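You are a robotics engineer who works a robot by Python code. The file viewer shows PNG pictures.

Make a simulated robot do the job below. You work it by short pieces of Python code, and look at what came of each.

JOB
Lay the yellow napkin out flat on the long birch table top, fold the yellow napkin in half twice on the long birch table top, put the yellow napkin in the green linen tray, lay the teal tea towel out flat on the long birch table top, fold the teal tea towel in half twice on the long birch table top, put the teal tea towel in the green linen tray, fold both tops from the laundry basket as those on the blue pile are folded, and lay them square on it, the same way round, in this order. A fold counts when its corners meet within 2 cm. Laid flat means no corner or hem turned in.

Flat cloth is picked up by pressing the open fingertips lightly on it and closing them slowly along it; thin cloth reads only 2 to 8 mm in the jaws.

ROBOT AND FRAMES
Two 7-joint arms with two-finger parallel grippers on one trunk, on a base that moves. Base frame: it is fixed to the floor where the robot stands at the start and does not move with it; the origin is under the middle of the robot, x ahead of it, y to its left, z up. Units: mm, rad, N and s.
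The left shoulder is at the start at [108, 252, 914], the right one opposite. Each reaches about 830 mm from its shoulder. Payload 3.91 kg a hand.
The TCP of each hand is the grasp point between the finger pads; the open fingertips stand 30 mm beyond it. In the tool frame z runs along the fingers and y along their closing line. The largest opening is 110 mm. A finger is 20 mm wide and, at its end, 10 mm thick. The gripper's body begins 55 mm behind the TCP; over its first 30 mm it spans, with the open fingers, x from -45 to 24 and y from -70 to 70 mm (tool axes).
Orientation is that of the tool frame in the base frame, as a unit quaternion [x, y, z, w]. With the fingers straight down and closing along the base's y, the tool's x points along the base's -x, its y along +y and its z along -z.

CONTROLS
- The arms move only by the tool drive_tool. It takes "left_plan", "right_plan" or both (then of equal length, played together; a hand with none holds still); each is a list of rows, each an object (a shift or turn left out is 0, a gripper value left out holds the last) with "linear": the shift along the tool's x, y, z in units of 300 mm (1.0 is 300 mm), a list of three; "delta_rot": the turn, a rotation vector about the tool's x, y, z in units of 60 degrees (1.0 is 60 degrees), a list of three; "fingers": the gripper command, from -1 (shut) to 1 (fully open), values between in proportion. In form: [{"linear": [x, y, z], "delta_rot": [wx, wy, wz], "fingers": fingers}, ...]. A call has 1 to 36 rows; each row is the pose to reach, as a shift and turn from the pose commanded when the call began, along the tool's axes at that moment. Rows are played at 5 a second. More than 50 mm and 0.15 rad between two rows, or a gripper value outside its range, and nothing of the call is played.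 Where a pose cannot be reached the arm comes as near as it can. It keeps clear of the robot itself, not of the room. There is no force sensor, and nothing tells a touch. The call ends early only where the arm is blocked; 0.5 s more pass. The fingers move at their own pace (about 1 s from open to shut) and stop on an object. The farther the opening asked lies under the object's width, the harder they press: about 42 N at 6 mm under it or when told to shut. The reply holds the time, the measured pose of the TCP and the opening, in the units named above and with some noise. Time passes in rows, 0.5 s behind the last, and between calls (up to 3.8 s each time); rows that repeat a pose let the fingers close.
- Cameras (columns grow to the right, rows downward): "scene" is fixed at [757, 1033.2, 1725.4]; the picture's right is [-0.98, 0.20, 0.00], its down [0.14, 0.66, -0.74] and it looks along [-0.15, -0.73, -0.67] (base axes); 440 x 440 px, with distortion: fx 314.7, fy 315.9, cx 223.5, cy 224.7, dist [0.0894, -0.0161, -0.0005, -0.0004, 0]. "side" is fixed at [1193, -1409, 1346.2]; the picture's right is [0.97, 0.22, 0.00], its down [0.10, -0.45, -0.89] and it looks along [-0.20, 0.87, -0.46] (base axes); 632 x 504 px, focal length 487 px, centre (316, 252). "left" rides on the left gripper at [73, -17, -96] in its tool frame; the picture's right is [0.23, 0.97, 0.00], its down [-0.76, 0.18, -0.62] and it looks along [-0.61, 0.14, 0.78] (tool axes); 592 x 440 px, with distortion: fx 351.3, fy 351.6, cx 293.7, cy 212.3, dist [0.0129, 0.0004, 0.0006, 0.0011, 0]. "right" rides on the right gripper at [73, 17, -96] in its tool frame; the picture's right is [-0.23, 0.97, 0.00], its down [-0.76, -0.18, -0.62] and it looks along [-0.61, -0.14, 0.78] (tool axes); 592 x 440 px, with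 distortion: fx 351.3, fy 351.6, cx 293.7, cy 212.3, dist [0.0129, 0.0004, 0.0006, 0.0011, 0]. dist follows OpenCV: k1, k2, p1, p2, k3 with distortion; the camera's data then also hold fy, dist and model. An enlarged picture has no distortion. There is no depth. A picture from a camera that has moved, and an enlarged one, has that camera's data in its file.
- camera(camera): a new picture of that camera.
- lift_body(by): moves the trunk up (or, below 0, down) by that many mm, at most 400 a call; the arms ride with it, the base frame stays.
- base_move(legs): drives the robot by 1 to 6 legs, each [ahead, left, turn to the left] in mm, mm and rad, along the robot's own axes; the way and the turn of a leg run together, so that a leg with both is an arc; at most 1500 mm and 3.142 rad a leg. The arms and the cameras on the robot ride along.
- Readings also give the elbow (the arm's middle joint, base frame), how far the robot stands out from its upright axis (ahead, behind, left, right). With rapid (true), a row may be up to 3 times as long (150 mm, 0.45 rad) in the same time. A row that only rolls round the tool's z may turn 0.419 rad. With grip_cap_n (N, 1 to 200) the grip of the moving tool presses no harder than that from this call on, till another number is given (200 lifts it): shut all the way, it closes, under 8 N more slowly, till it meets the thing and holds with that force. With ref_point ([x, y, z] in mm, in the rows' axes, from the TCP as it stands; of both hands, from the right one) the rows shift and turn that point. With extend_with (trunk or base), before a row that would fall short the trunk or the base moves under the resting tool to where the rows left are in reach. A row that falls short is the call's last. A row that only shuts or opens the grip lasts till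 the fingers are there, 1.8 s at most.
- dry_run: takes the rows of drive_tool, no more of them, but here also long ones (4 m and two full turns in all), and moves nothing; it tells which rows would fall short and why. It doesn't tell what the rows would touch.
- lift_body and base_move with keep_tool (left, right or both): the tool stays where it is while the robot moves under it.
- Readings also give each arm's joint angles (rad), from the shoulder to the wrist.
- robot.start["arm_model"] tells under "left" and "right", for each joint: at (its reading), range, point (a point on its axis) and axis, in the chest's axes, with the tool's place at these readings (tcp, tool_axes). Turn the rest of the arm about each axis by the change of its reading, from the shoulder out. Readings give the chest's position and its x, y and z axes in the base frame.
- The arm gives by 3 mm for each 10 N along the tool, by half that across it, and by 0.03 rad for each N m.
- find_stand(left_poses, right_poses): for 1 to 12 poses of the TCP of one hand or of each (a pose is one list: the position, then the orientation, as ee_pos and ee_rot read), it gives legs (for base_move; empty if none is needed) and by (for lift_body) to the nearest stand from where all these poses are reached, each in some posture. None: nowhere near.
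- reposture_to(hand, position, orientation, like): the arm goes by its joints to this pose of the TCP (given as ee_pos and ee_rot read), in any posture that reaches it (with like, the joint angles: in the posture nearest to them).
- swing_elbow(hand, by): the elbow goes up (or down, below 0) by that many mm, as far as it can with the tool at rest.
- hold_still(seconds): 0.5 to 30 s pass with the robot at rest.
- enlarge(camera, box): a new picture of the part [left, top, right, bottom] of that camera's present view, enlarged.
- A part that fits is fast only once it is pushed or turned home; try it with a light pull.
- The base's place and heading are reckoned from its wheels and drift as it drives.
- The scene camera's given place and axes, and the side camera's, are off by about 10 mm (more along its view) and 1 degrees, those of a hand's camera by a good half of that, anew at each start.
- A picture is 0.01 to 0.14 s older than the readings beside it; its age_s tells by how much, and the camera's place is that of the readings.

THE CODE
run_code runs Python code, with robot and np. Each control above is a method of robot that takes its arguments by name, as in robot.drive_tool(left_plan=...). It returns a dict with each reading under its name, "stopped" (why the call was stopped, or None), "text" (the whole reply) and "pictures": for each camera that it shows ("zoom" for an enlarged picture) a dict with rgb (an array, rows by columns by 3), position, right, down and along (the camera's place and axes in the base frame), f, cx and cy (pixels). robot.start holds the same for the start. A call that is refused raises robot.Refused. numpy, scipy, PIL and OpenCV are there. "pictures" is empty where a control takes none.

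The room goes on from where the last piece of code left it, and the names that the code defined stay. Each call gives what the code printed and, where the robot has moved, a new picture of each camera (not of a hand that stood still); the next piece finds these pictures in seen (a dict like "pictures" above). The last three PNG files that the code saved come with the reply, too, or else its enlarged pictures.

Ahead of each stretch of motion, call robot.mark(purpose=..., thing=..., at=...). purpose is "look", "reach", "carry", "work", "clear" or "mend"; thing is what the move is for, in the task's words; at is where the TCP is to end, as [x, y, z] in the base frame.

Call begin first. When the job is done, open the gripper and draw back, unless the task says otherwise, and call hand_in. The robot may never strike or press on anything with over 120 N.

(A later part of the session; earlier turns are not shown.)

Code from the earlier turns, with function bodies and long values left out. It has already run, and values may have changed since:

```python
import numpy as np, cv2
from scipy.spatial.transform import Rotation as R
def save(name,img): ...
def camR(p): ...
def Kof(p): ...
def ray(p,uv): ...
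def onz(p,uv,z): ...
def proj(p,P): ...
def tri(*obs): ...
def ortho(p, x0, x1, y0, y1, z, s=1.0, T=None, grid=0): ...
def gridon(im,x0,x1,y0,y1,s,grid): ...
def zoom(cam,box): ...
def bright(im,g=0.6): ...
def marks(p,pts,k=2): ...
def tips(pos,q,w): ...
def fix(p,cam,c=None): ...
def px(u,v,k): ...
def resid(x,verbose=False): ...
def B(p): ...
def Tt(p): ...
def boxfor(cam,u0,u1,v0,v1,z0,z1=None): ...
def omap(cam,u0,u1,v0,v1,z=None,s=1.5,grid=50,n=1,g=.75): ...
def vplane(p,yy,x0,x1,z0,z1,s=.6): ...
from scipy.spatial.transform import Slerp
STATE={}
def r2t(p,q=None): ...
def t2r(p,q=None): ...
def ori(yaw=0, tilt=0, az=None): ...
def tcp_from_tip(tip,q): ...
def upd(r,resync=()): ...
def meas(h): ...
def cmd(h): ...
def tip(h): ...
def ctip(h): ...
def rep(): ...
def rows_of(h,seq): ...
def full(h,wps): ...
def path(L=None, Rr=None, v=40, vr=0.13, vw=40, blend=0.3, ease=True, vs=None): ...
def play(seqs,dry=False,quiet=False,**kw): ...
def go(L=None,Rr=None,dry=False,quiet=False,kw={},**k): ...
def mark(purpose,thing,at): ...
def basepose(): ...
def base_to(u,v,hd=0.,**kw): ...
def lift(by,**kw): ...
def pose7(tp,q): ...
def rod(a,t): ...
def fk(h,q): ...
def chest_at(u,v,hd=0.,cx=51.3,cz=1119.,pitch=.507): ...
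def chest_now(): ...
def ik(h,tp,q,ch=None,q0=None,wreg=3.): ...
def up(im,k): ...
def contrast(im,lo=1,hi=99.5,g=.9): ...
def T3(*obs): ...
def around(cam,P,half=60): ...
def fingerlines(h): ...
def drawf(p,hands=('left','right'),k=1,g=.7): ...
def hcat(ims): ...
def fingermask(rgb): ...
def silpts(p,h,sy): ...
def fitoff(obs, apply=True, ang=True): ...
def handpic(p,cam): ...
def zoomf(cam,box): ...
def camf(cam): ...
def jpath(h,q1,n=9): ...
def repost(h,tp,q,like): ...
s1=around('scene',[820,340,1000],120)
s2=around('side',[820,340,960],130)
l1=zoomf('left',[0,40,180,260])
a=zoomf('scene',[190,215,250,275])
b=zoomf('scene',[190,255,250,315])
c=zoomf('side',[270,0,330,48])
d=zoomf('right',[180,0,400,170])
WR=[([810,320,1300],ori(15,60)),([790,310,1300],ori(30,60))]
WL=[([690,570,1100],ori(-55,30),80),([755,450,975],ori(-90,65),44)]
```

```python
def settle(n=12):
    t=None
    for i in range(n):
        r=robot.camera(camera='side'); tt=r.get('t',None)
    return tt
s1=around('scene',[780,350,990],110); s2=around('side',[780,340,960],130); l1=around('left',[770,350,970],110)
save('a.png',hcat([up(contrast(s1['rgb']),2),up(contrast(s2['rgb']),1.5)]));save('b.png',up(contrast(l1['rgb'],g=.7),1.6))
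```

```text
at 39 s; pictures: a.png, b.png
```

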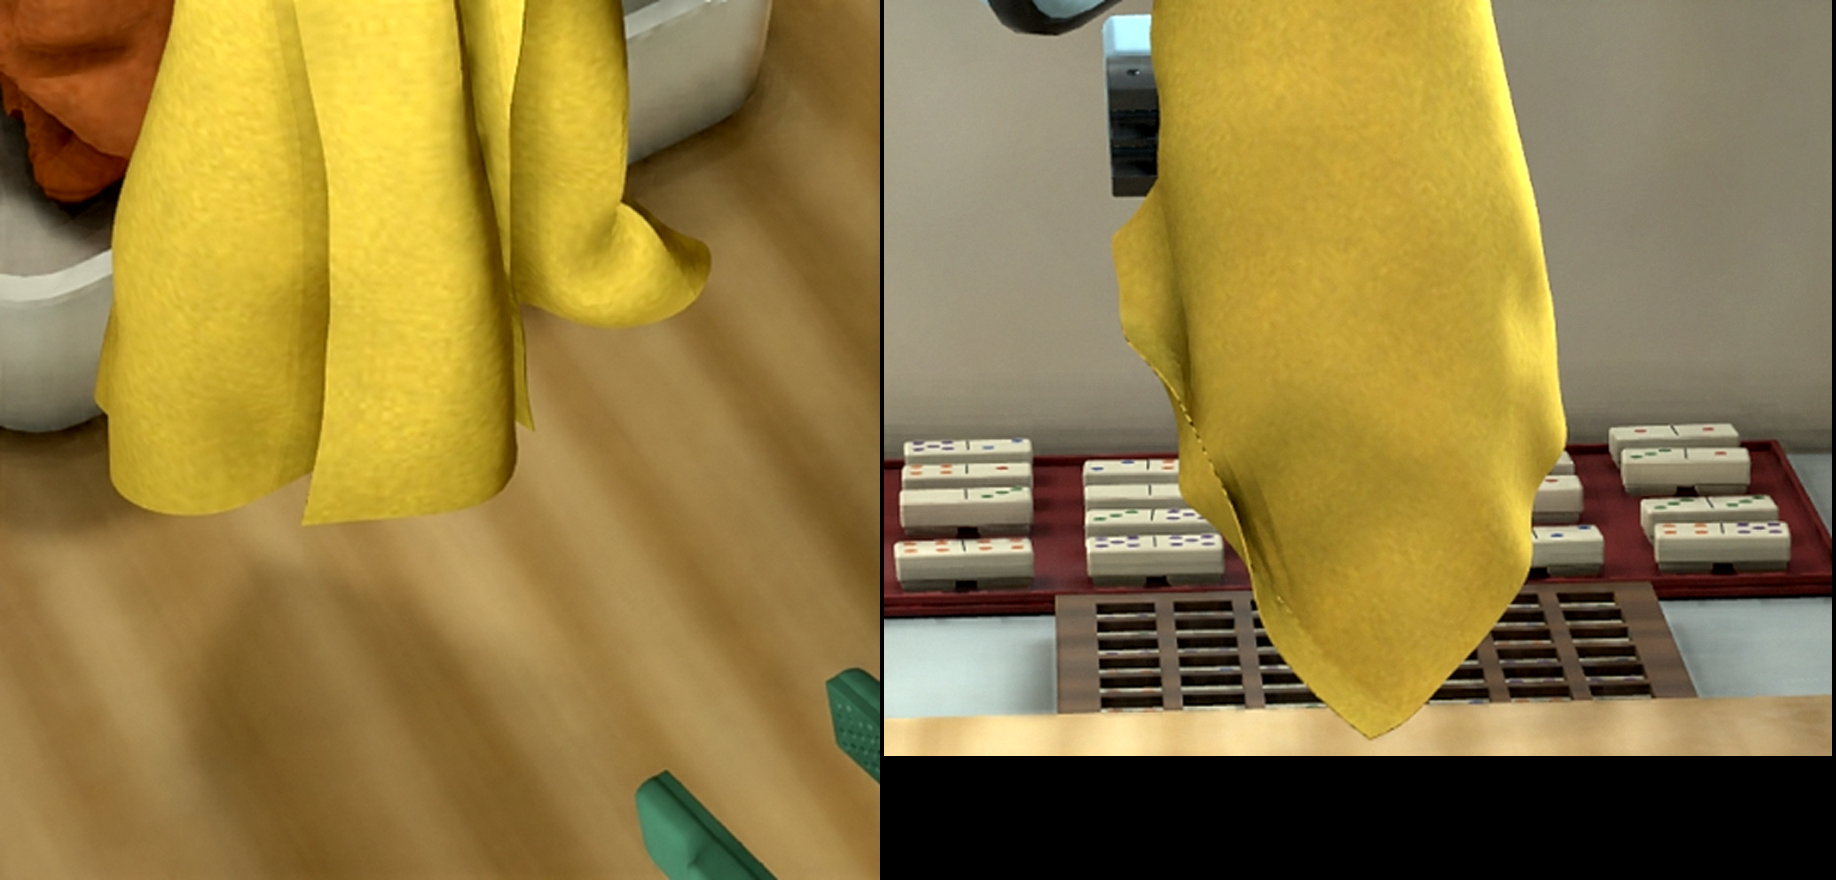

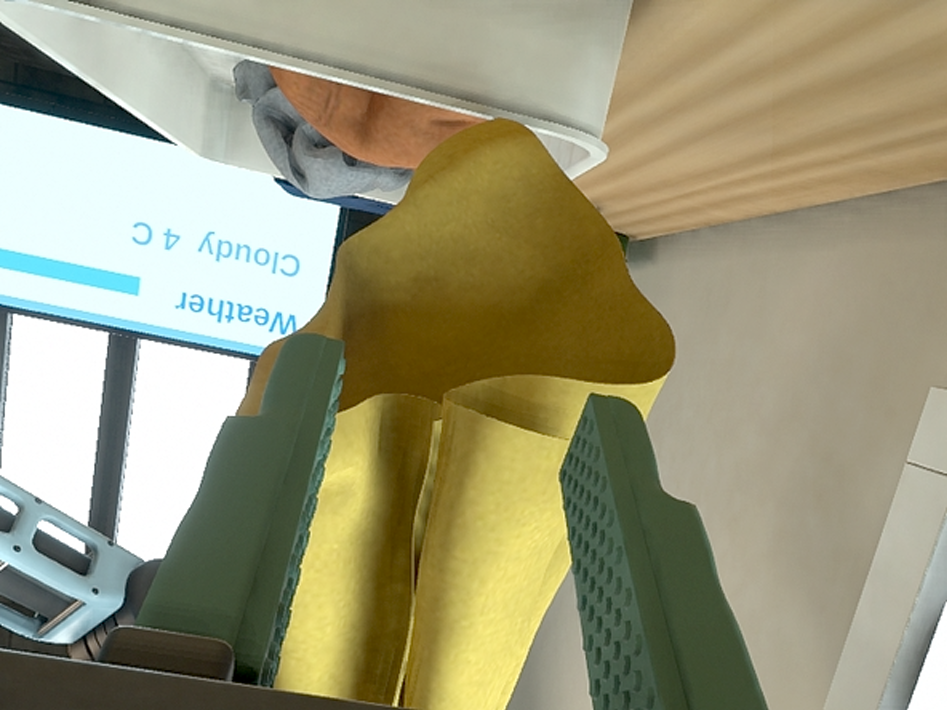

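```python
print('A',T3((s1,px(303,524,2)),(l1,px(572,440,1.6))))
print('Afold',T3((s1,px(516,460,2)),(l1,px(443,397,1.6))))
for W in ([([770,300,1300],ori(40,95)),([760,290,1300],ori(105,95))],[([770,300,1300],ori(30,105)),([760,290,1290],ori(105,105))],[([770,300,1300],ori(50,75)),([760,290,1300],ori(85,75))],[([750,300,1300],ori(65,60))]):
    go(Rr=W,dry=True)
```

```text
A (array([813.4, 349.4, 988.7]), array([6.8, 6.8]))
Afold (array([762.7, 359.5, 983.8]), array([0.7, 0.7]))
dry 15 rows: every row is in reach
dry 18 rows: every row is in reach
dry 10 rows: right hand would fall short: row 8, 9, 10 (row 8: joint 7 at its end (1 is at the shoulder); short by 2.0 mm and 0.105 rad; another posture of the arm reaches the last pose; with extend_with the robot looks for a place from which the rows are in reach)
dry 6 rows: every row is in reach
at 39 s; pictures: scene, side
```

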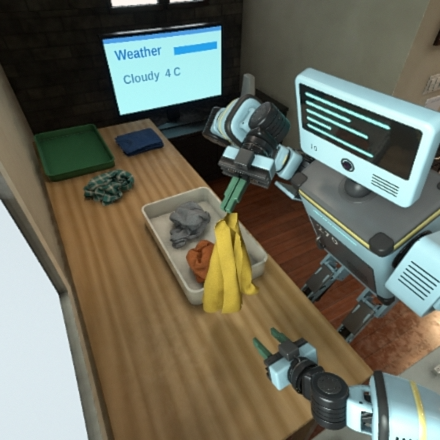

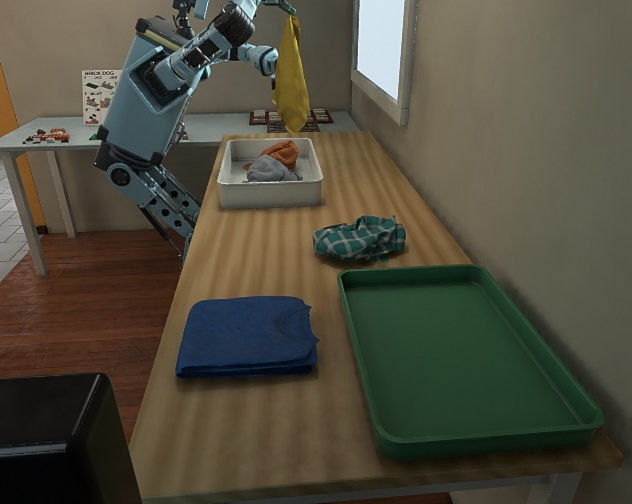

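```python
W=[([790,310,1305],ori(42,95)),([790,310,1305],ori(115,95))]
r=go(Rr=W,dry=True)
mark('work','yellow napkin',[790,310,1305])
if 'every row' in r['text']: go(Rr=W)
```

```text
dry 16 rows: every row is in reach
l tip [755.4 451.1 974.6] err [ 0.4  1.1 -0.4] 0.005 w 44.1 j [-0.87  2.12  1.2   1.84  2.79 -0.76 -1.45] el [ 523.  845. 1135.]
r tip [ 787.8  310.5 1305.7] err [-2.3  0.5  0.9] 0.007 w 1.9 j [ 2.63  0.39 -2.08  1.08 -2.48 -1.44 -1.56] el [ 606.  -34. 1266.]
at 43 s; pictures: scene, right, side
```

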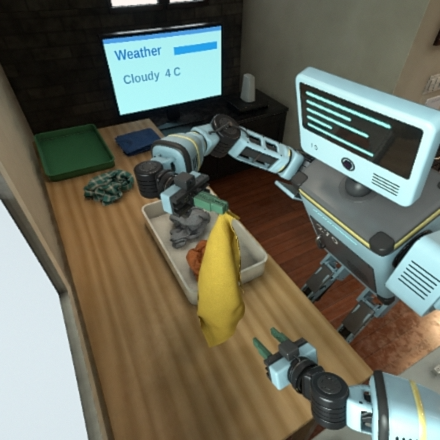

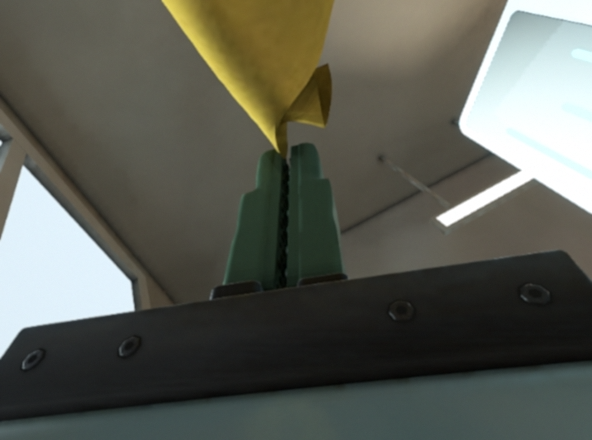

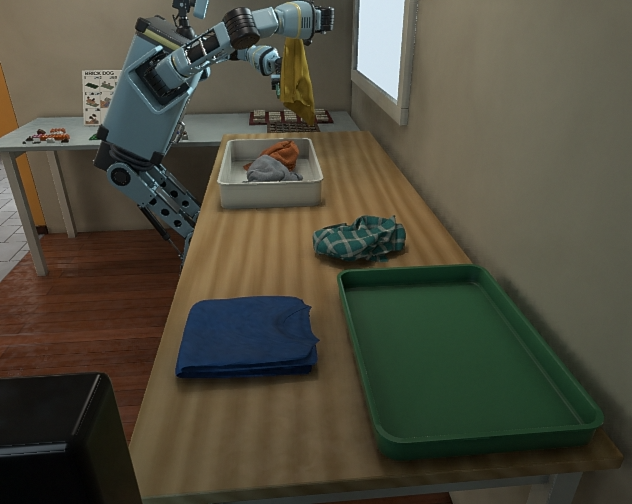

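```python
s1=around('scene',[770,340,990],110); l1=around('left',[760,340,970],110)
save('a.png',hcat([up(contrast(s1['rgb']),1.7),up(contrast(l1['rgb'],g=.7),1.7)]))
```

```text
at 48 s; pictures: a.png
```

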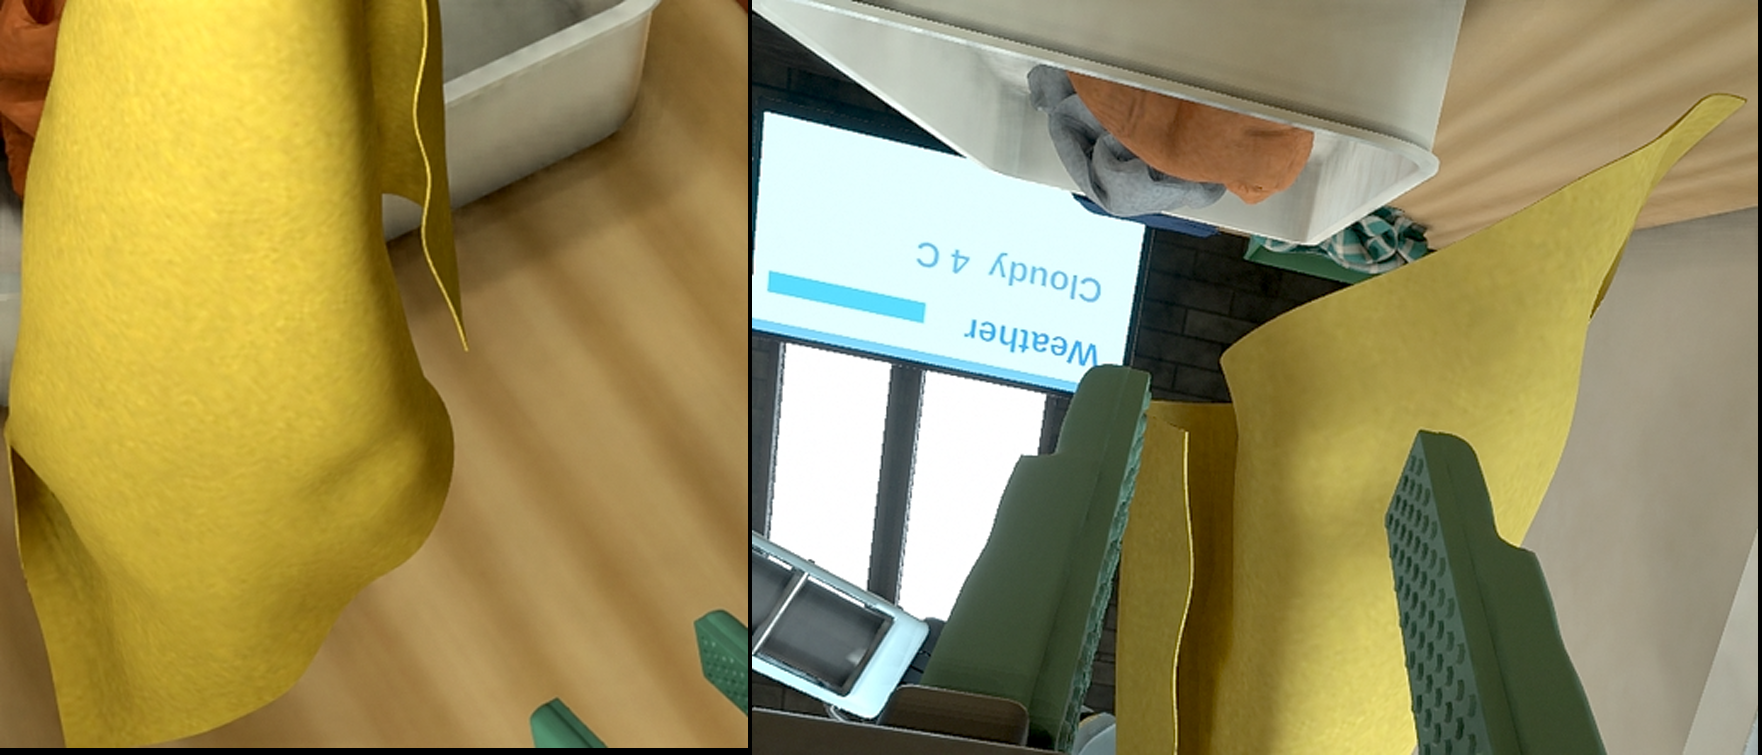

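```python
print('A',T3((s1,px(467,350,1.7)),(l1,px(1188-752,431,1.7))))
print('hem mid',T3((s1,px(423,235,1.7)),(l1,px(1193-752,575,1.7))))
print('fold',T3((s1,px(440,520,1.7)),(l1,px(1222-752,358,1.7))))
print('Afold',T3((s1,px(428,205,1.7)),(l1,px(1150-752,402,1.7))))
s2=around('scene',[770,340,990],110); l2=around('left',[760,340,970],110)
save('a.png',hcat([up(contrast(s2['rgb']),1.7),up(contrast(l2['rgb'],g=.7),1.7)]))
```

```text
A (array([742.2, 345.1, 989.2]), array([1.2, 1.2]))
hem mid (array([ 751.7,  331.5, 1035.9]), array([1.5, 1.5]))
fold (array([757.3, 373.7, 961.8]), array([9.8, 9.8]))
Afold (array([726.7, 295.1, 989.2]), array([3.2, 3.2]))
at 49 s; pictures: a.png
```

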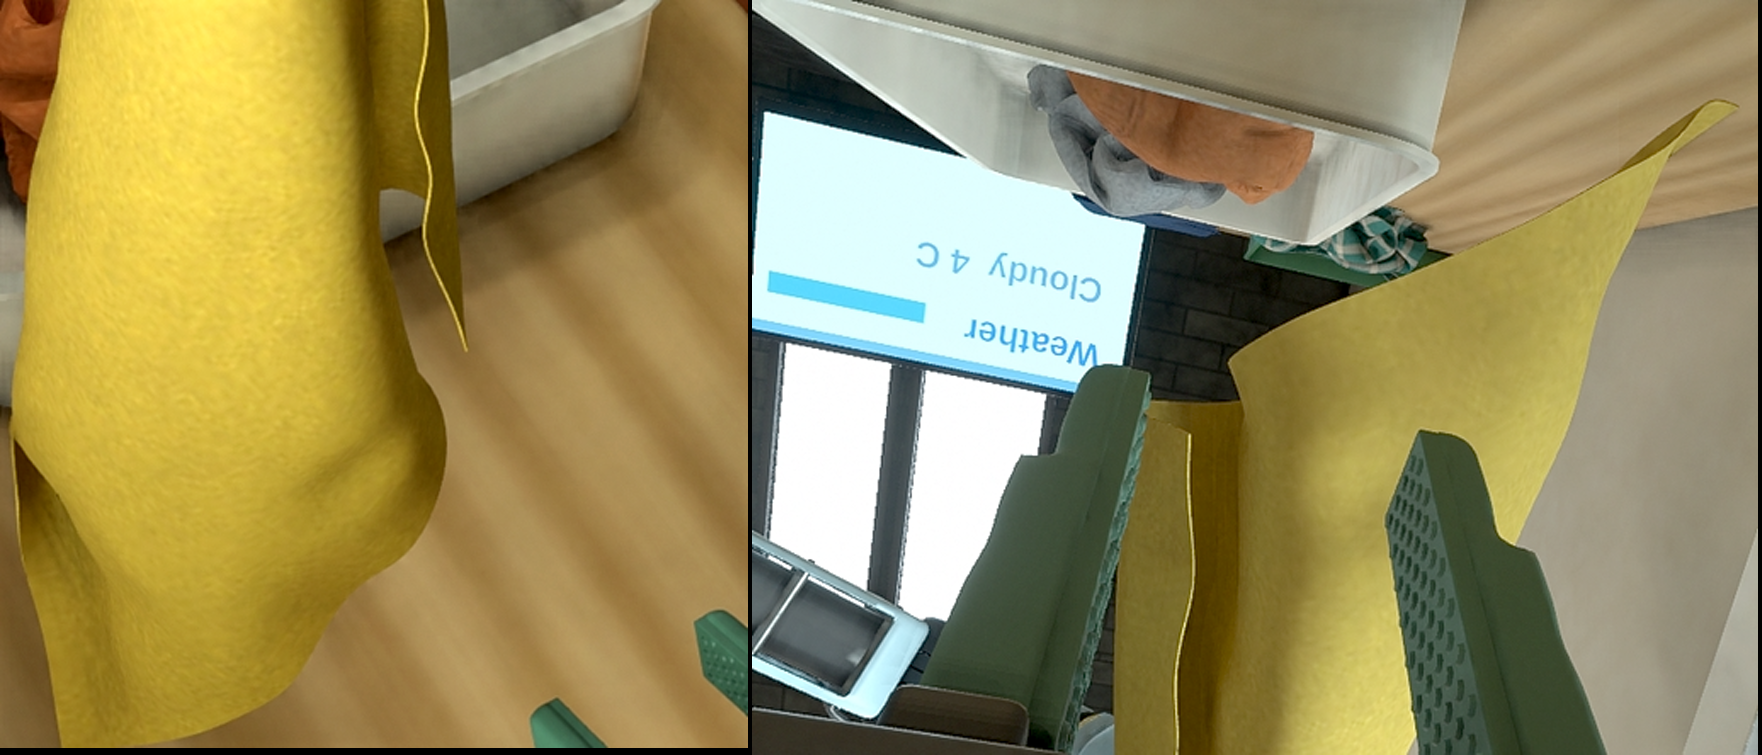

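```python
mark('reach','yellow napkin',[732,323,997])
qL=ori(-105,66)
go(L=[([745,372,1012],qL,26),([732,323,997],qL,26)],vs=[30,18])
s1=around('scene',[740,335,1000],70); l1=around('left',[740,330,1000],50)
save('a.png',hcat([up(contrast(s1['rgb']),1.7),up(contrast(l1['rgb'],g=.7),1.7)]))
```

```text
l tip [732.  322.4 995.3] err [-0.  -0.6 -1.7] 0.006 w 25.5 j [-0.95  2.46  1.34  1.73  2.79 -0.8  -1.4 ] el [ 603.  764. 1134.]
r tip [ 789.9  308.9 1305.3] err [-0.  -1.   0.4] 0.004 w 1.9 j [ 2.63  0.38 -2.08  1.06 -2.48 -1.45 -1.56] el [ 608.  -29. 1265.]
at 52 s; pictures: scene, left, side, a.png
```

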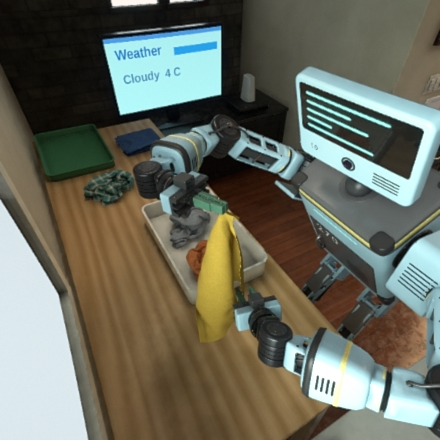

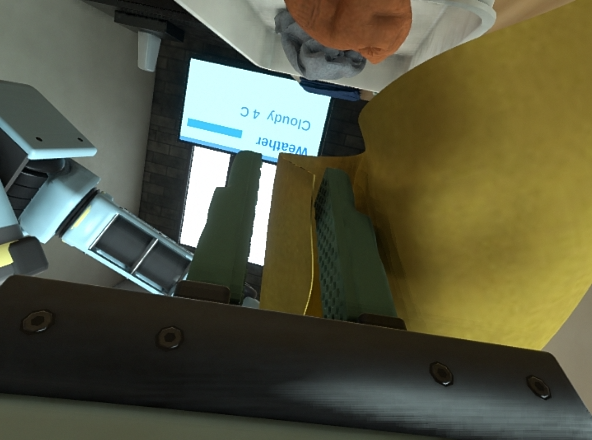

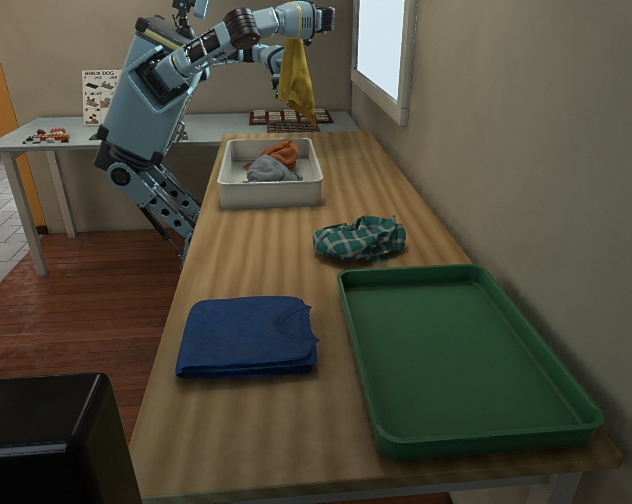

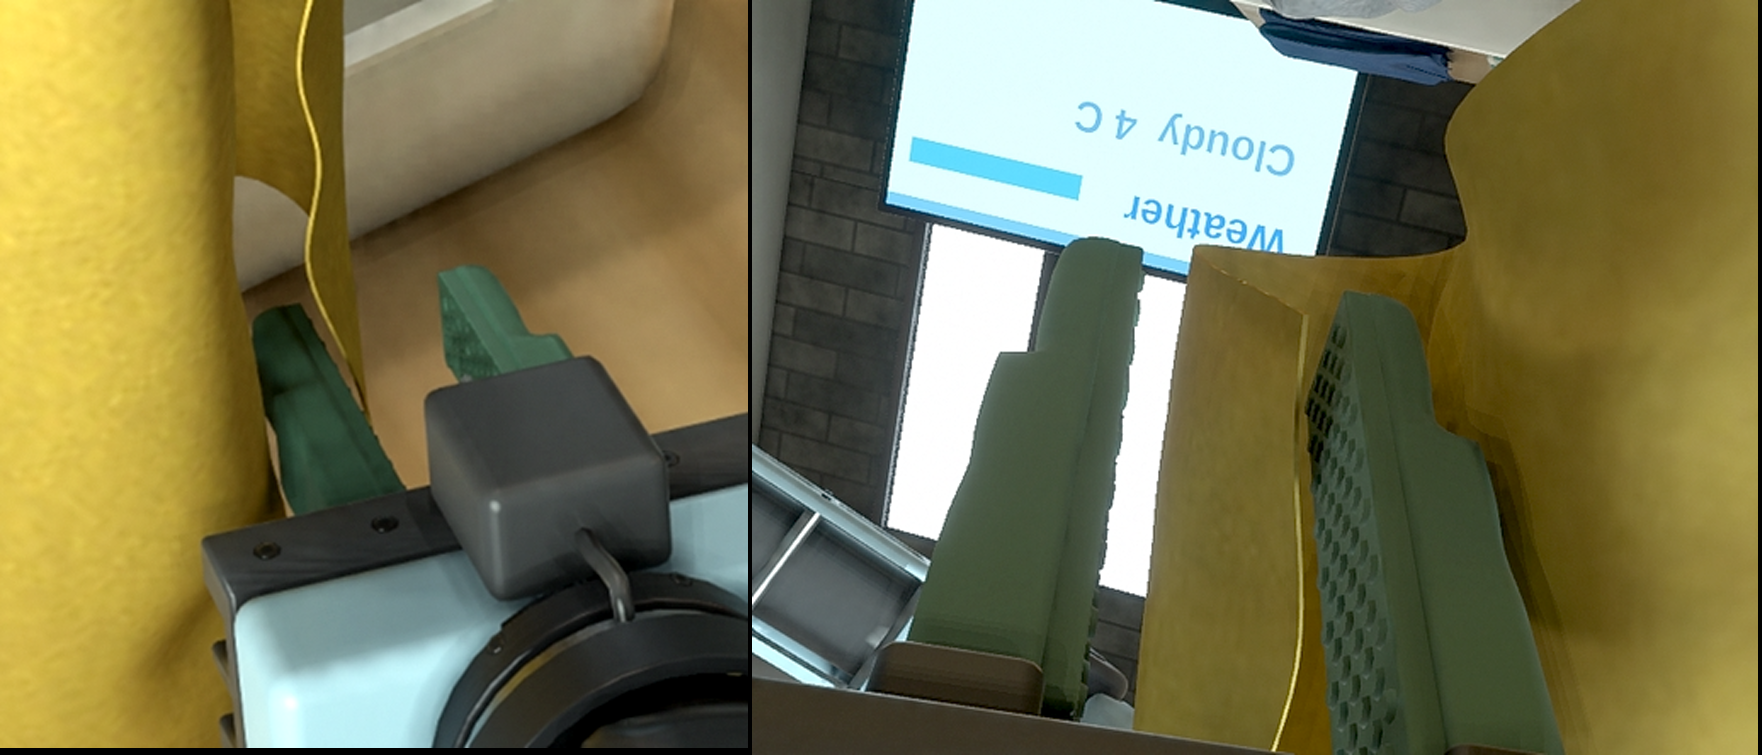

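```python
def intool(h,P):
    p,q=meas(h); return q.inv().apply(np.array(P)-p).round(1)
s1=around('scene',[740,335,1000],70); l1=around('left',[740,330,1000],50)
save('a.png',hcat([up(contrast(s1['rgb']),1.7),up(contrast(l1['rgb'],g=.7),1.7)]))
X,e=T3((s1,px(368,420,1.7)),(l1,px(1305-752,315,1.7))); print(X,e,intool('left',X))
```

```text
[743.7 337.3 990. ] [1.5 1.5] [11.9  7.5 16.3]
at 54 s; pictures: a.png
```

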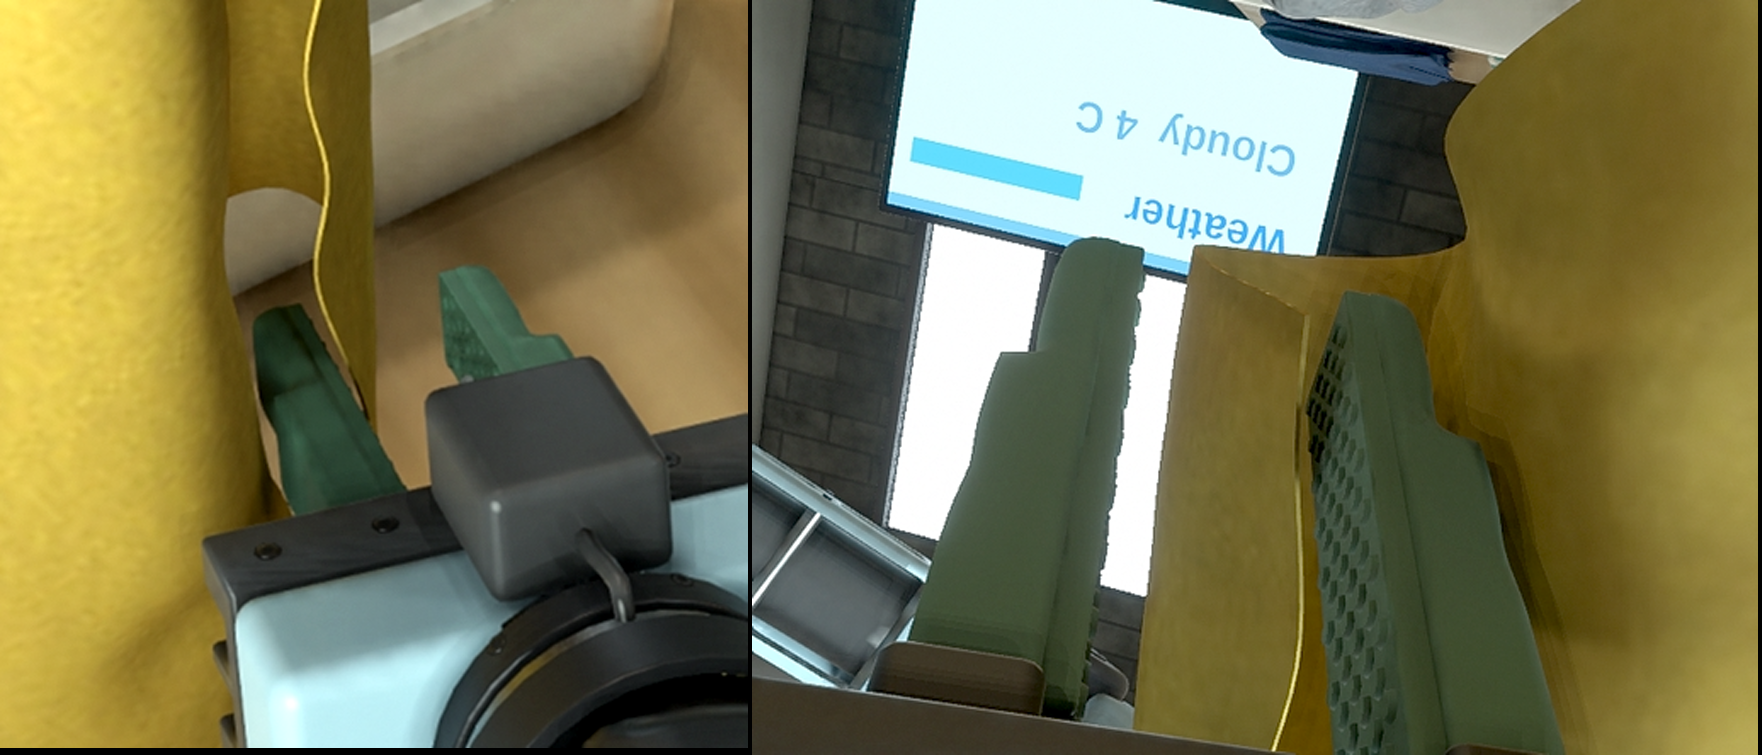

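```python
t=ctip('left')+qL.apply([1,0,9])
go(L=[(t,qL,22),(t,qL,0)],vs=[9,9],vw=11,ease=False)
def ikpath(h,W,ch=None,q0=None,show=True):
    full_=full(h,W); q0=np.array(STATE[h+'_joint angles']) if q0 is None else q0; worst=0
    for a,b in zip(full_[:-1],full_[1:]):
        sl=Slerp([0,1],R.concatenate([a[1],b[1]])); em=0
        for t in np.linspace(.2,1,5):
            q0,e,el=ik(h,a[0]+(b[0]-a[0])*t,sl(t),ch,q0); em=max(em,e)
        worst=max(worst,em)
        if show: print(h[0],b[0].round(),q0.round(2),round(em,1),el.round())
    return worst
for yaw in (150,120,90,60):
    print(yaw); ikpath('right',[([880,260,1170],ori(yaw,80)),([800,255,950],ori(yaw,55)),([630,255,795],ori(yaw,42))])
for tl in (20,35):
    print('L',tl); ikpath('left',[([830,480,1080],ori(-90,40)),([880,560,1170],ori(-90,10,az=0)),([800,560,950],ori(-90,tl,az=0)),([630,560,795],ori(-90,tl,az=0))])
```

```text
l tip [731.3 315.6 991.7] err [ 1.2  0.2 -0.8] 0.005 w 1.7 j [-0.96  2.47  1.34  1.74  2.78 -0.78 -1.4 ] el [ 607.  760. 1130.]
r tip [ 790.   308.9 1305.3] err [ 0.1 -1.1  0.4] 0.004 w 1.9 j [ 2.63  0.38 -2.08  1.06 -2.48 -1.45 -1.56] el [ 608.  -29. 1265.]
150
r [ 880.  260. 1170.] [ 2.32  0.15 -2.06  0.49 -2.81 -1.96 -1.69] 98.3 [ 656.   45. 1178.]
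r [800. 255. 950.] [ 2.17  0.02 -2.52  0.49 -2.81 -1.96 -2.2 ] 82.4 [ 664.   79. 1117.]
r [630. 255. 795.] [ 2.33  0.33 -2.52  1.87 -2.81 -0.53 -2.71] 115.3 [ 646.  -23. 1167.]
120
r [ 880.  260. 1170.] [ 2.27  0.09 -2.03  0.2  -2.81 -1.96 -1.54] 17.5 [ 660.   66. 1161.]
r [800. 255. 950.] [ 2.43  0.31 -2.52  1.19 -2.81 -1.31 -2.09] 31.2 [ 641.  -16. 1200.]
r [630. 255. 795.] [ 2.33  0.51 -2.52  2.05 -2.81 -0.23 -2.5 ] 63.8 [ 626.  -78. 1161.]
90
r [ 880.  260. 1170.] [ 2.57  0.55 -2.18  1.22 -2.75 -1.05 -1.63] 0.0 [ 600.  -83. 1237.]
r [800. 255. 950.] [ 2.61  0.53 -2.52  1.69 -2.81 -0.64 -1.89] 7.4 [ 597.  -85. 1241.]
r [630. 255. 795.] [ 2.39  0.63 -2.52  2.22 -2.03  0.09 -2.95] 18.8 [ 604. -112. 1173.]
60
r [ 880.  260. 1170.] [ 2.72  0.74 -2.16  1.77 -2.62 -0.2  -1.69] 0.0 [ 550. -137. 1255.]
r [800. 255. 950.] [ 2.67  0.66 -2.44  2.06 -2.8   0.06 -1.63] 0.0 [ 572. -119. 1245.]
r [630. 255. 795.] [ 2.06  0.79 -2.2   2.43 -2.81  0.72 -1.99] 0.1 [ 581. -151. 1089.]
L 20
l [ 830.  480. 1080.] [-0.71  2.37  1.44  1.43  2.36 -1.29 -0.95] 0.0 [ 573.  784. 1197.]
l [ 880.  560. 1170.] [-0.56  2.52  1.57  1.28  1.76 -1.73 -0.9 ] 29.3 [ 580.  744. 1249.]
l [800. 560. 950.] [-0.82  2.24  1.42  1.99  1.41 -1.38 -0.46] 4.0 [ 552.  816. 1161.]
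l [630. 560. 795.] [-1.1   2.09  1.14  2.46  0.88 -1.29 -0.02] 15.7 [ 517.  848. 1091.]
L 35
l [ 830.  480. 1080.] [-0.71  2.37  1.44  1.43  2.36 -1.29 -0.95] 0.0 [ 573.  784. 1197.]
l [ 880.  560. 1170.] [-0.56  2.52  1.57  1.28  1.76 -1.73 -0.9 ] 29.3 [ 580.  744. 1249.]
l [800. 560. 950.] [-0.83  2.16  1.36  2.19  1.08 -1.28 -0.27] 0.0 [ 533.  833. 1154.]
l [630. 560. 795.] [-1.1   2.16  0.96  2.46  0.48 -1.28  0.21] 45.8 [ 533.  836. 1086.]
at 56 s; pictures: scene, left, side
```

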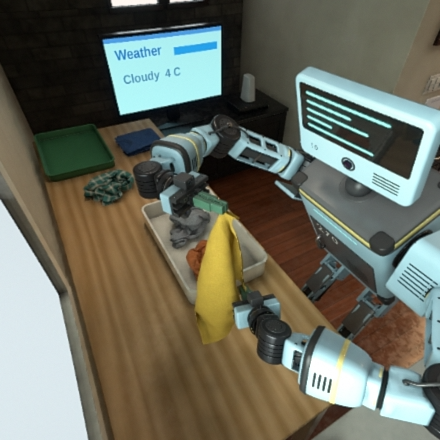

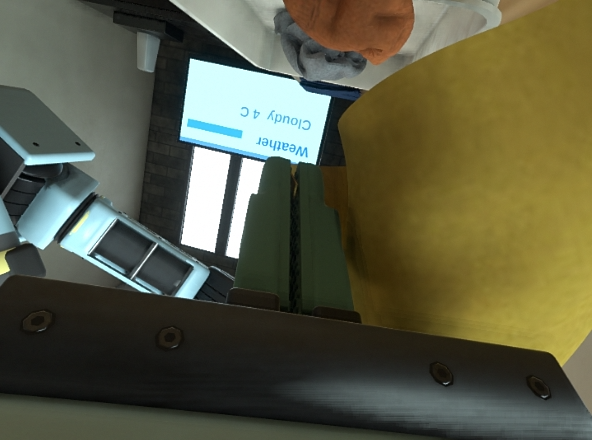

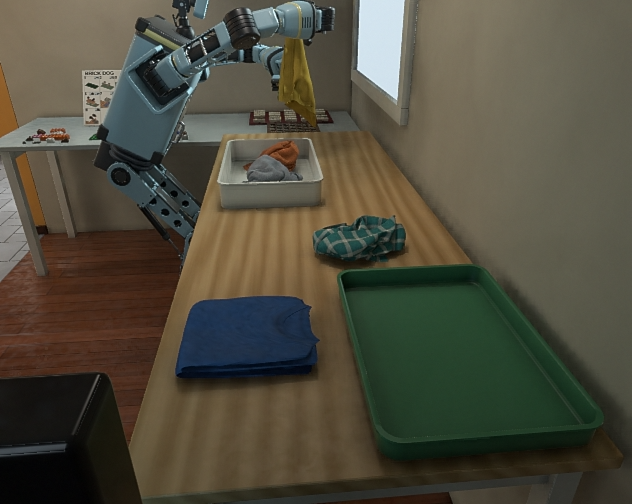

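```python
def lean(q,deg,az):
    a=np.radians(az); return R.from_rotvec(np.array([np.sin(a),-np.cos(a),0])*np.radians(deg))*q
def qLf(f,inw): return lean(ori(-90,inw),f,0)
WL1=[([800,440,1030],qLf(10,55)),([900,535,1120],qLf(35,25)),([940,555,1160],qLf(45,10))]
WR1=[([830,290,1270],ori(70,88)),([910,262,1200],ori(25,70)),([940,255,1160],ori(10,55))]
WL2=[([960,555,1120],qLf(45,10)),([850,555,980],qLf(40,5)),([720,555,850],qLf(25,0)),([640,555,797],qLf(20,0))]
WR2=[([960,255,1120],ori(10,55)),([850,255,980],ori(5,40)),([720,255,850],ori(0,25)),([640,255,800],ori(0,15))]
ikpath('left',WL1+WL2); ikpath('right',WR1+WR2)
sq=path(WL1,WR1); print([round(np.linalg.norm(a[0]-b[0])) for a,b in zip(sq['left'],sq['right'])])
r=go(WL1+WL2,WR1+WR2,dry=True)
```

```text
l [ 800.  440. 1030.] [-0.82  2.21  1.38  1.76  2.44 -0.83 -1.16] 0.0 [ 545.  822. 1158.]
l [ 900.  535. 1120.] [-0.63  2.28  1.47  1.59  1.81 -1.06 -0.97] 0.0 [ 546.  807. 1208.]
l [ 940.  555. 1160.] [-0.59  2.37  1.48  1.54  1.48 -1.14 -0.81] 0.0 [ 560.  784. 1227.]
l [ 960.  555. 1120.] [-0.65  2.38  1.44  1.52  1.44 -1.05 -0.8 ] 0.0 [ 569.  781. 1212.]
l [850. 555. 980.] [-0.77  2.18  1.33  2.06  1.1  -1.12 -0.36] 0.0 [ 535.  829. 1166.]
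l [720. 555. 850.] [-0.93  2.14  1.19  2.34  0.99 -1.26 -0.1 ] 0.0 [ 531.  838. 1127.]
l [640. 555. 797.] [-1.05  2.12  1.1   2.46  0.87 -1.28  0.02] 8.6 [ 525.  842. 1100.]
r [ 830.  290. 1270.] [ 2.83  0.73 -2.09  1.75 -2.55 -0.36 -1.65] 0.0 [ 535. -133. 1281.]
r [ 910.  262. 1200.] [ 2.86  0.54 -2.07  1.83 -2.16  0.63 -1.76] 0.5 [ 552.  -80. 1311.]
r [ 940.  255. 1160.] [ 2.81  0.36 -2.06  1.59 -1.79  0.89 -1.91] 0.0 [ 579.  -23. 1314.]
r [ 960.  255. 1120.] [ 2.73  0.34 -2.1   1.56 -1.87  0.83 -1.85] 0.0 [ 595.  -16. 1296.]
r [850. 255. 980.] [ 2.67  0.34 -2.15  1.91 -1.92  0.99 -1.51] 0.0 [ 607.  -19. 1276.]
r [720. 255. 850.] [ 2.52  0.26 -2.22  2.16 -1.96  1.04 -1.13] 0.0 [ 634.    8. 1235.]
r [640. 255. 800.] [ 2.44  0.2  -2.25  2.26 -1.95  1.01 -1.01] 0.0 [ 646.   26. 1209.]
[313, 303, 295, 289, 285, 283, 279, 274, 268, 266, 267, 272, 278, 284, 289, 296, 300]
dry 29 rows: every row is in reach
at 56 s; pictures: scene, side
```

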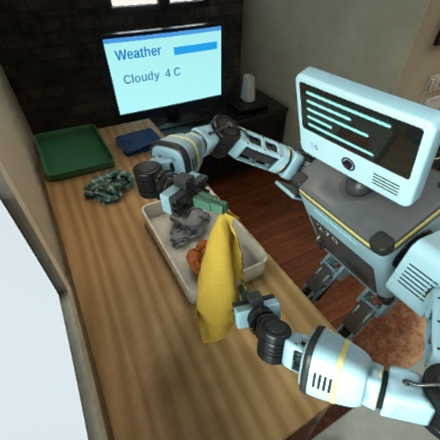

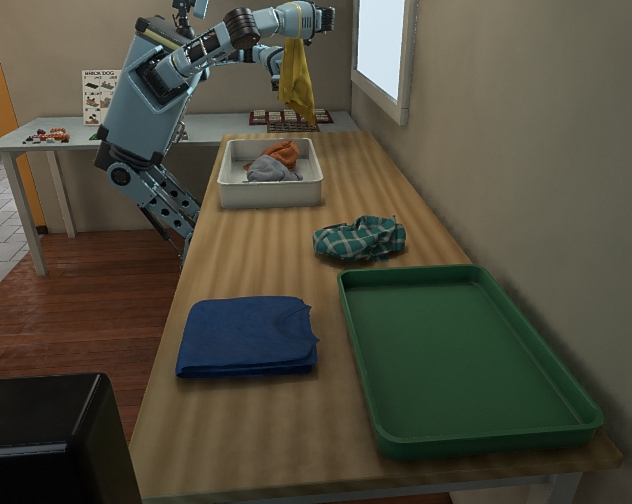

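```python
mark('work','yellow napkin',[940,555,1160])
go(WL1,WR1,v=35)
s1=around('scene',[940,400,1000],260); s2=around('side',[940,400,1000],250)
save('a.png',hcat([up(contrast(s1['rgb']),1.9),up(contrast(s2['rgb']),1.5)]))
```

```text
l tip [ 939.7  553.3 1159.7] err [-0.4 -1.8 -0.5] 0.007 w 1.7 j [-0.23  2.48  0.92  1.54  1.8  -0.82 -0.83] el [ 527.  758. 1303.]
r tip [ 939.4  256.5 1162.3] err [-0.5  1.2  2.4] 0.012 w 2.0 j [ 2.69  0.4  -1.89  1.58 -1.87  1.   -1.96] el [ 597.  -37. 1285.]
at 61 s; pictures: scene, right, left, side, a.png
```

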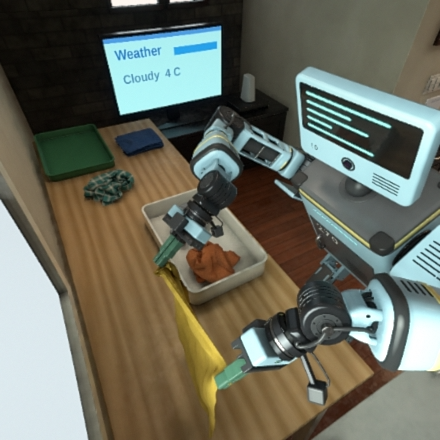

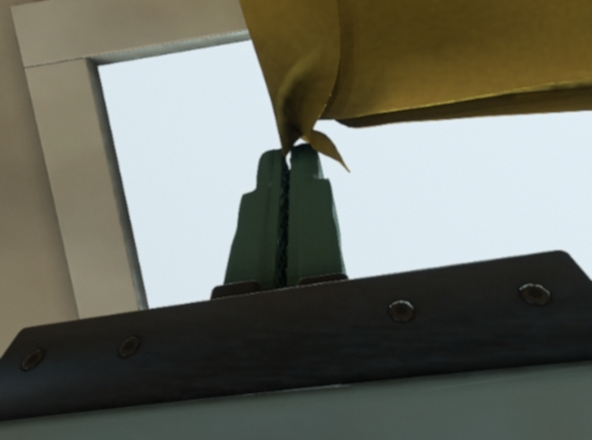

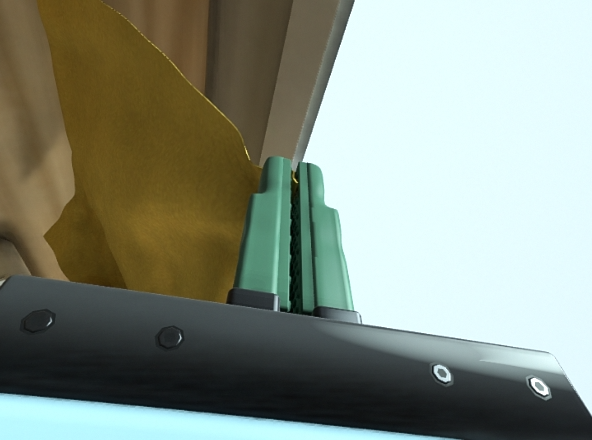

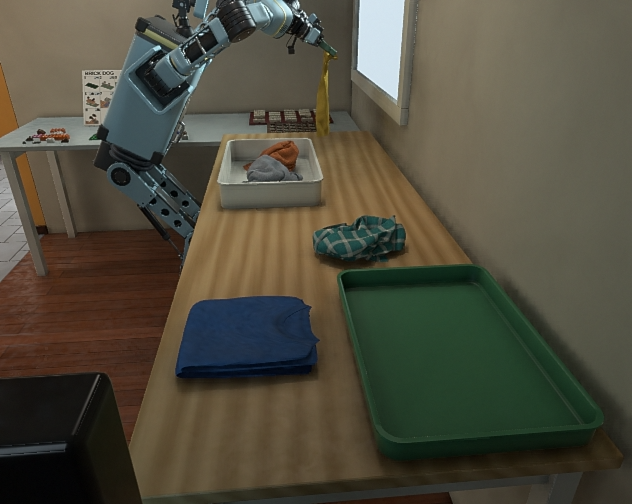

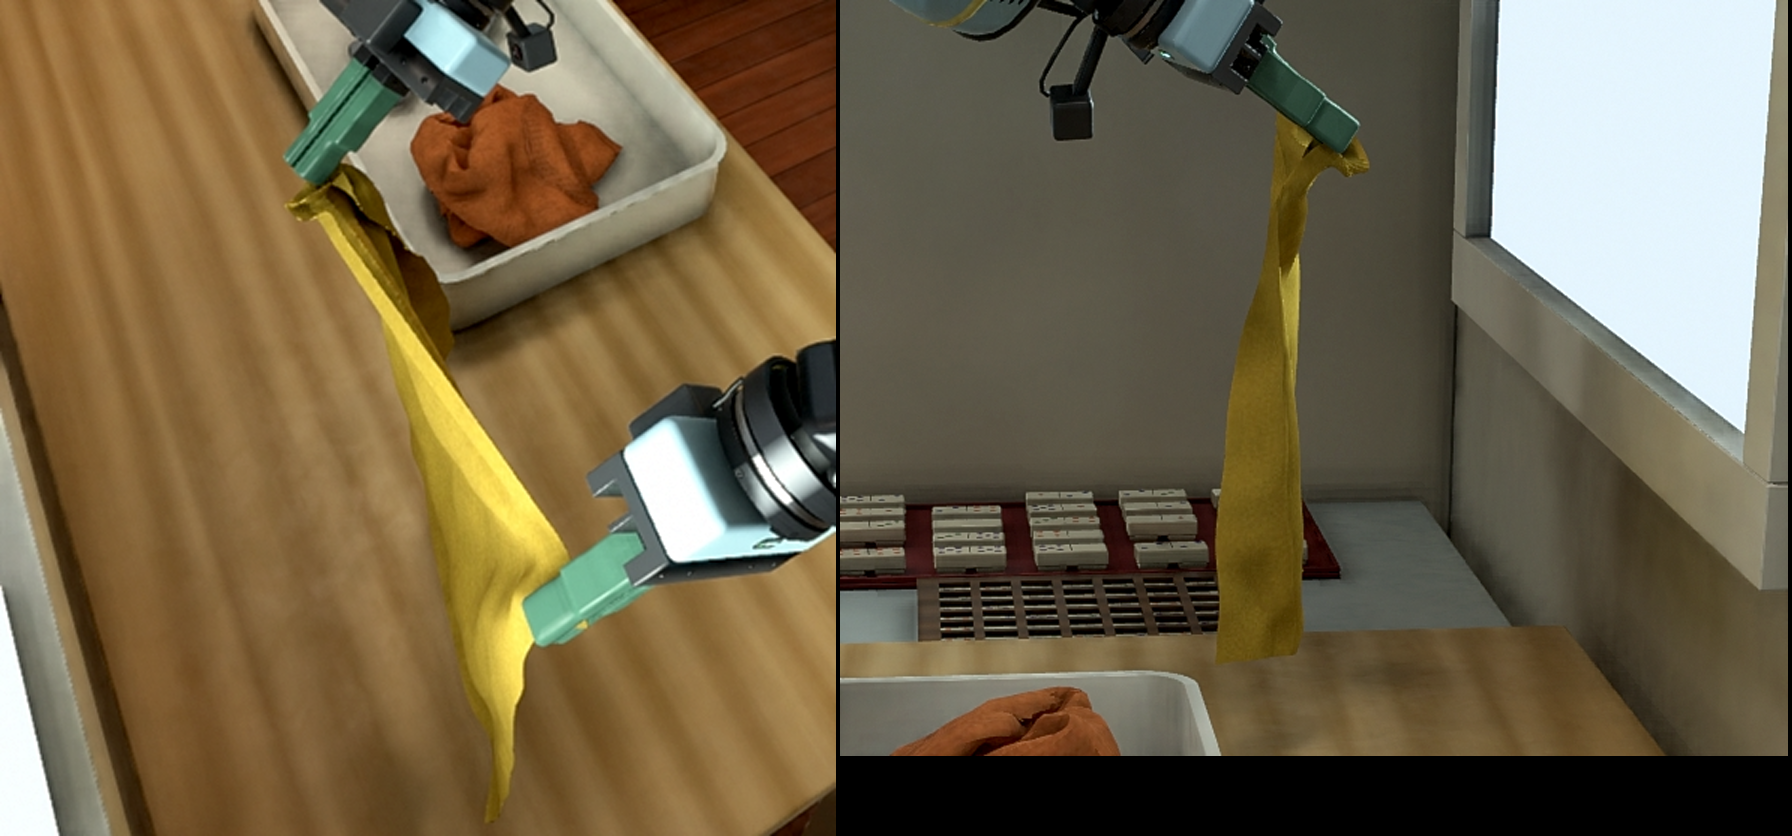

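```python
s1=around('scene',[930,280,1050],110); s2=around('side',[930,270,1000],200); l1=camf('left')
save('a.png',hcat([up(contrast(s1['rgb']),1.7),up(contrast(s2['rgb']),1.5)])); save('b.png',up(bright(zoomf('left',[0,0,300,320])['rgb'],.6),1.3))
```

```text
at 63 s; pictures: a.png, b.png
```

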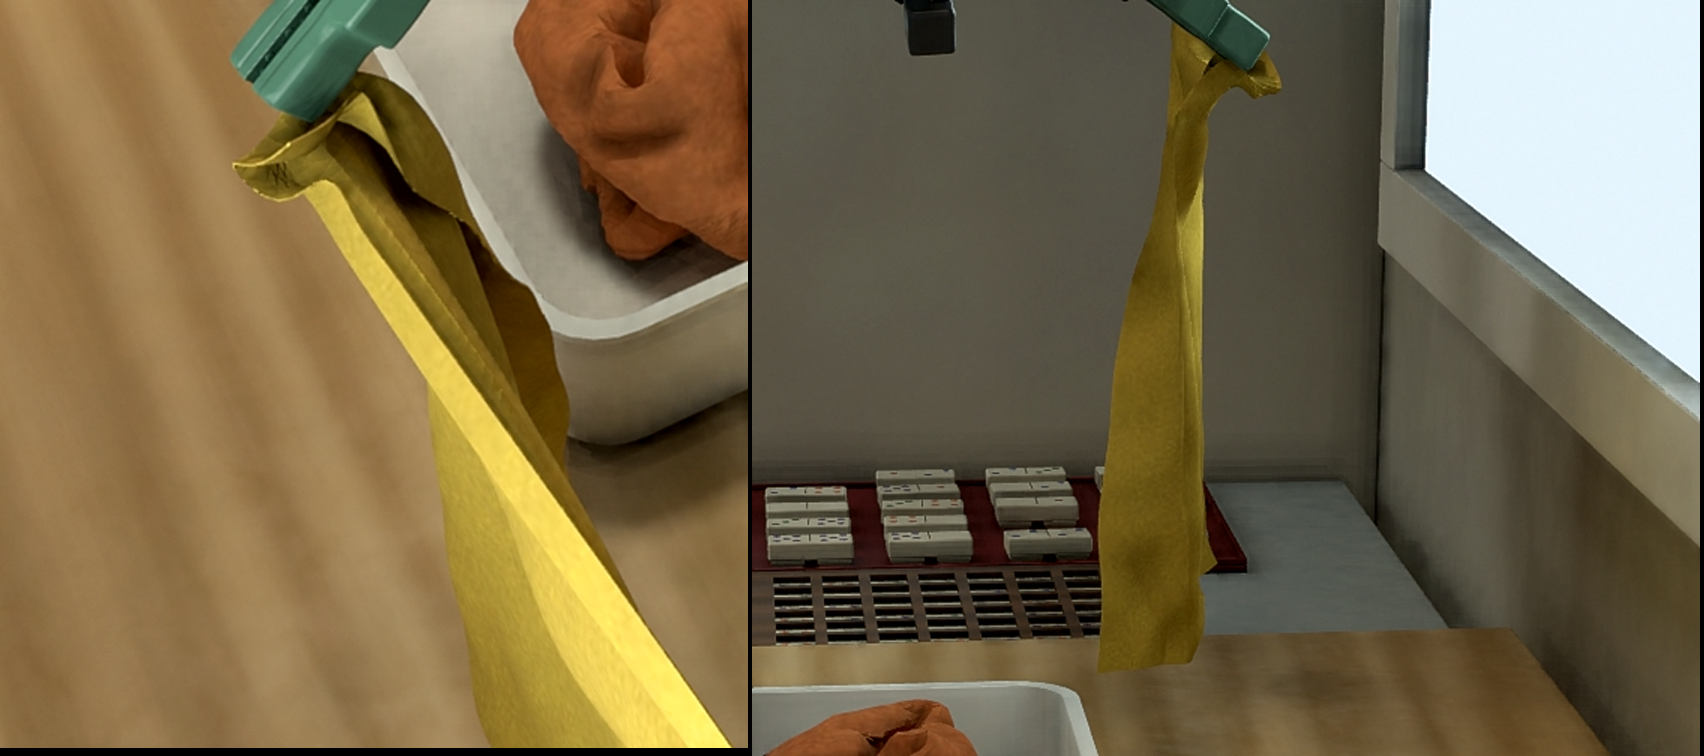

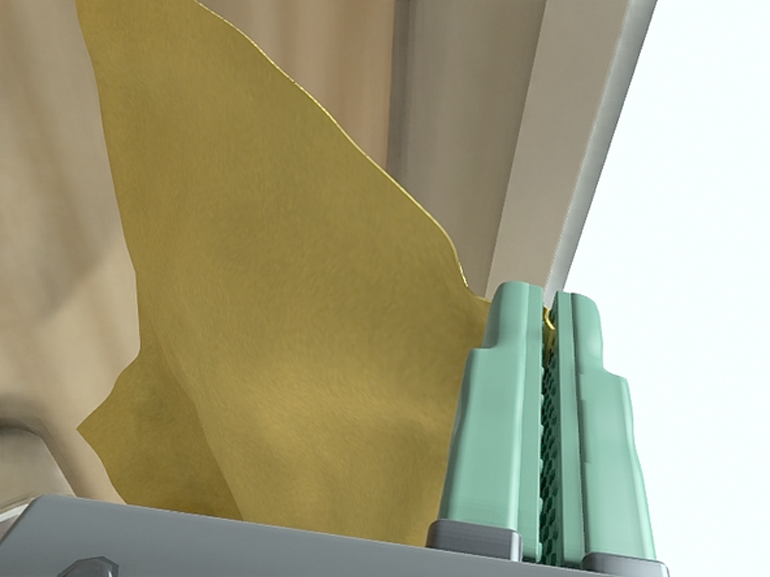

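```python
WL2=[([950,570,1130],qLf(45,10))]
WR2=[([945,266,1130],ori(80,62))]
WL3=[([850,570,990],qLf(40,5)),([730,570,860],qLf(25,0)),([640,570,800],qLf(18,0))]
WR3=[([850,266,990],ori(80,45)),([730,266,865],ori(90,20)),([645,266,805],ori(100,5))]
ikpath('right',WR2+WR3)
r=go(WL2+WL3,WR2+WR3,dry=True)
```

```text
r [ 945.  266. 1130.] [ 2.44  0.66 -1.81  1.66 -1.57  0.34 -2.95] 108.9 [ 596. -111. 1204.]
r [850. 266. 990.] [ 2.66  0.57 -2.3   1.91 -1.57  0.21 -2.95] 102.2 [ 585.  -91. 1255.]
r [730. 266. 865.] [ 2.72  0.26 -2.52  2.09 -1.59  0.31 -2.95] 67.6 [ 605.   -0. 1287.]
r [645. 266. 805.] [ 2.69  0.02 -2.52  2.17 -1.58  0.43 -2.95] 40.0 [ 617.   81. 1282.]
dry 22 rows: right hand would fall short: row 7, 8, 9, 10, 11, 12, 13, 14, 15, 16, 17, 18, 19, 20, 21, 22 (row 7: joint 7 at its end (1 is at the shoulder); short by 6.0 mm and 0.175 rad; another posture of the arm reaches the last pose; with extend_with the robot looks for a place from which the rows are in reach)
at 63 s; pictures: scene, side
```

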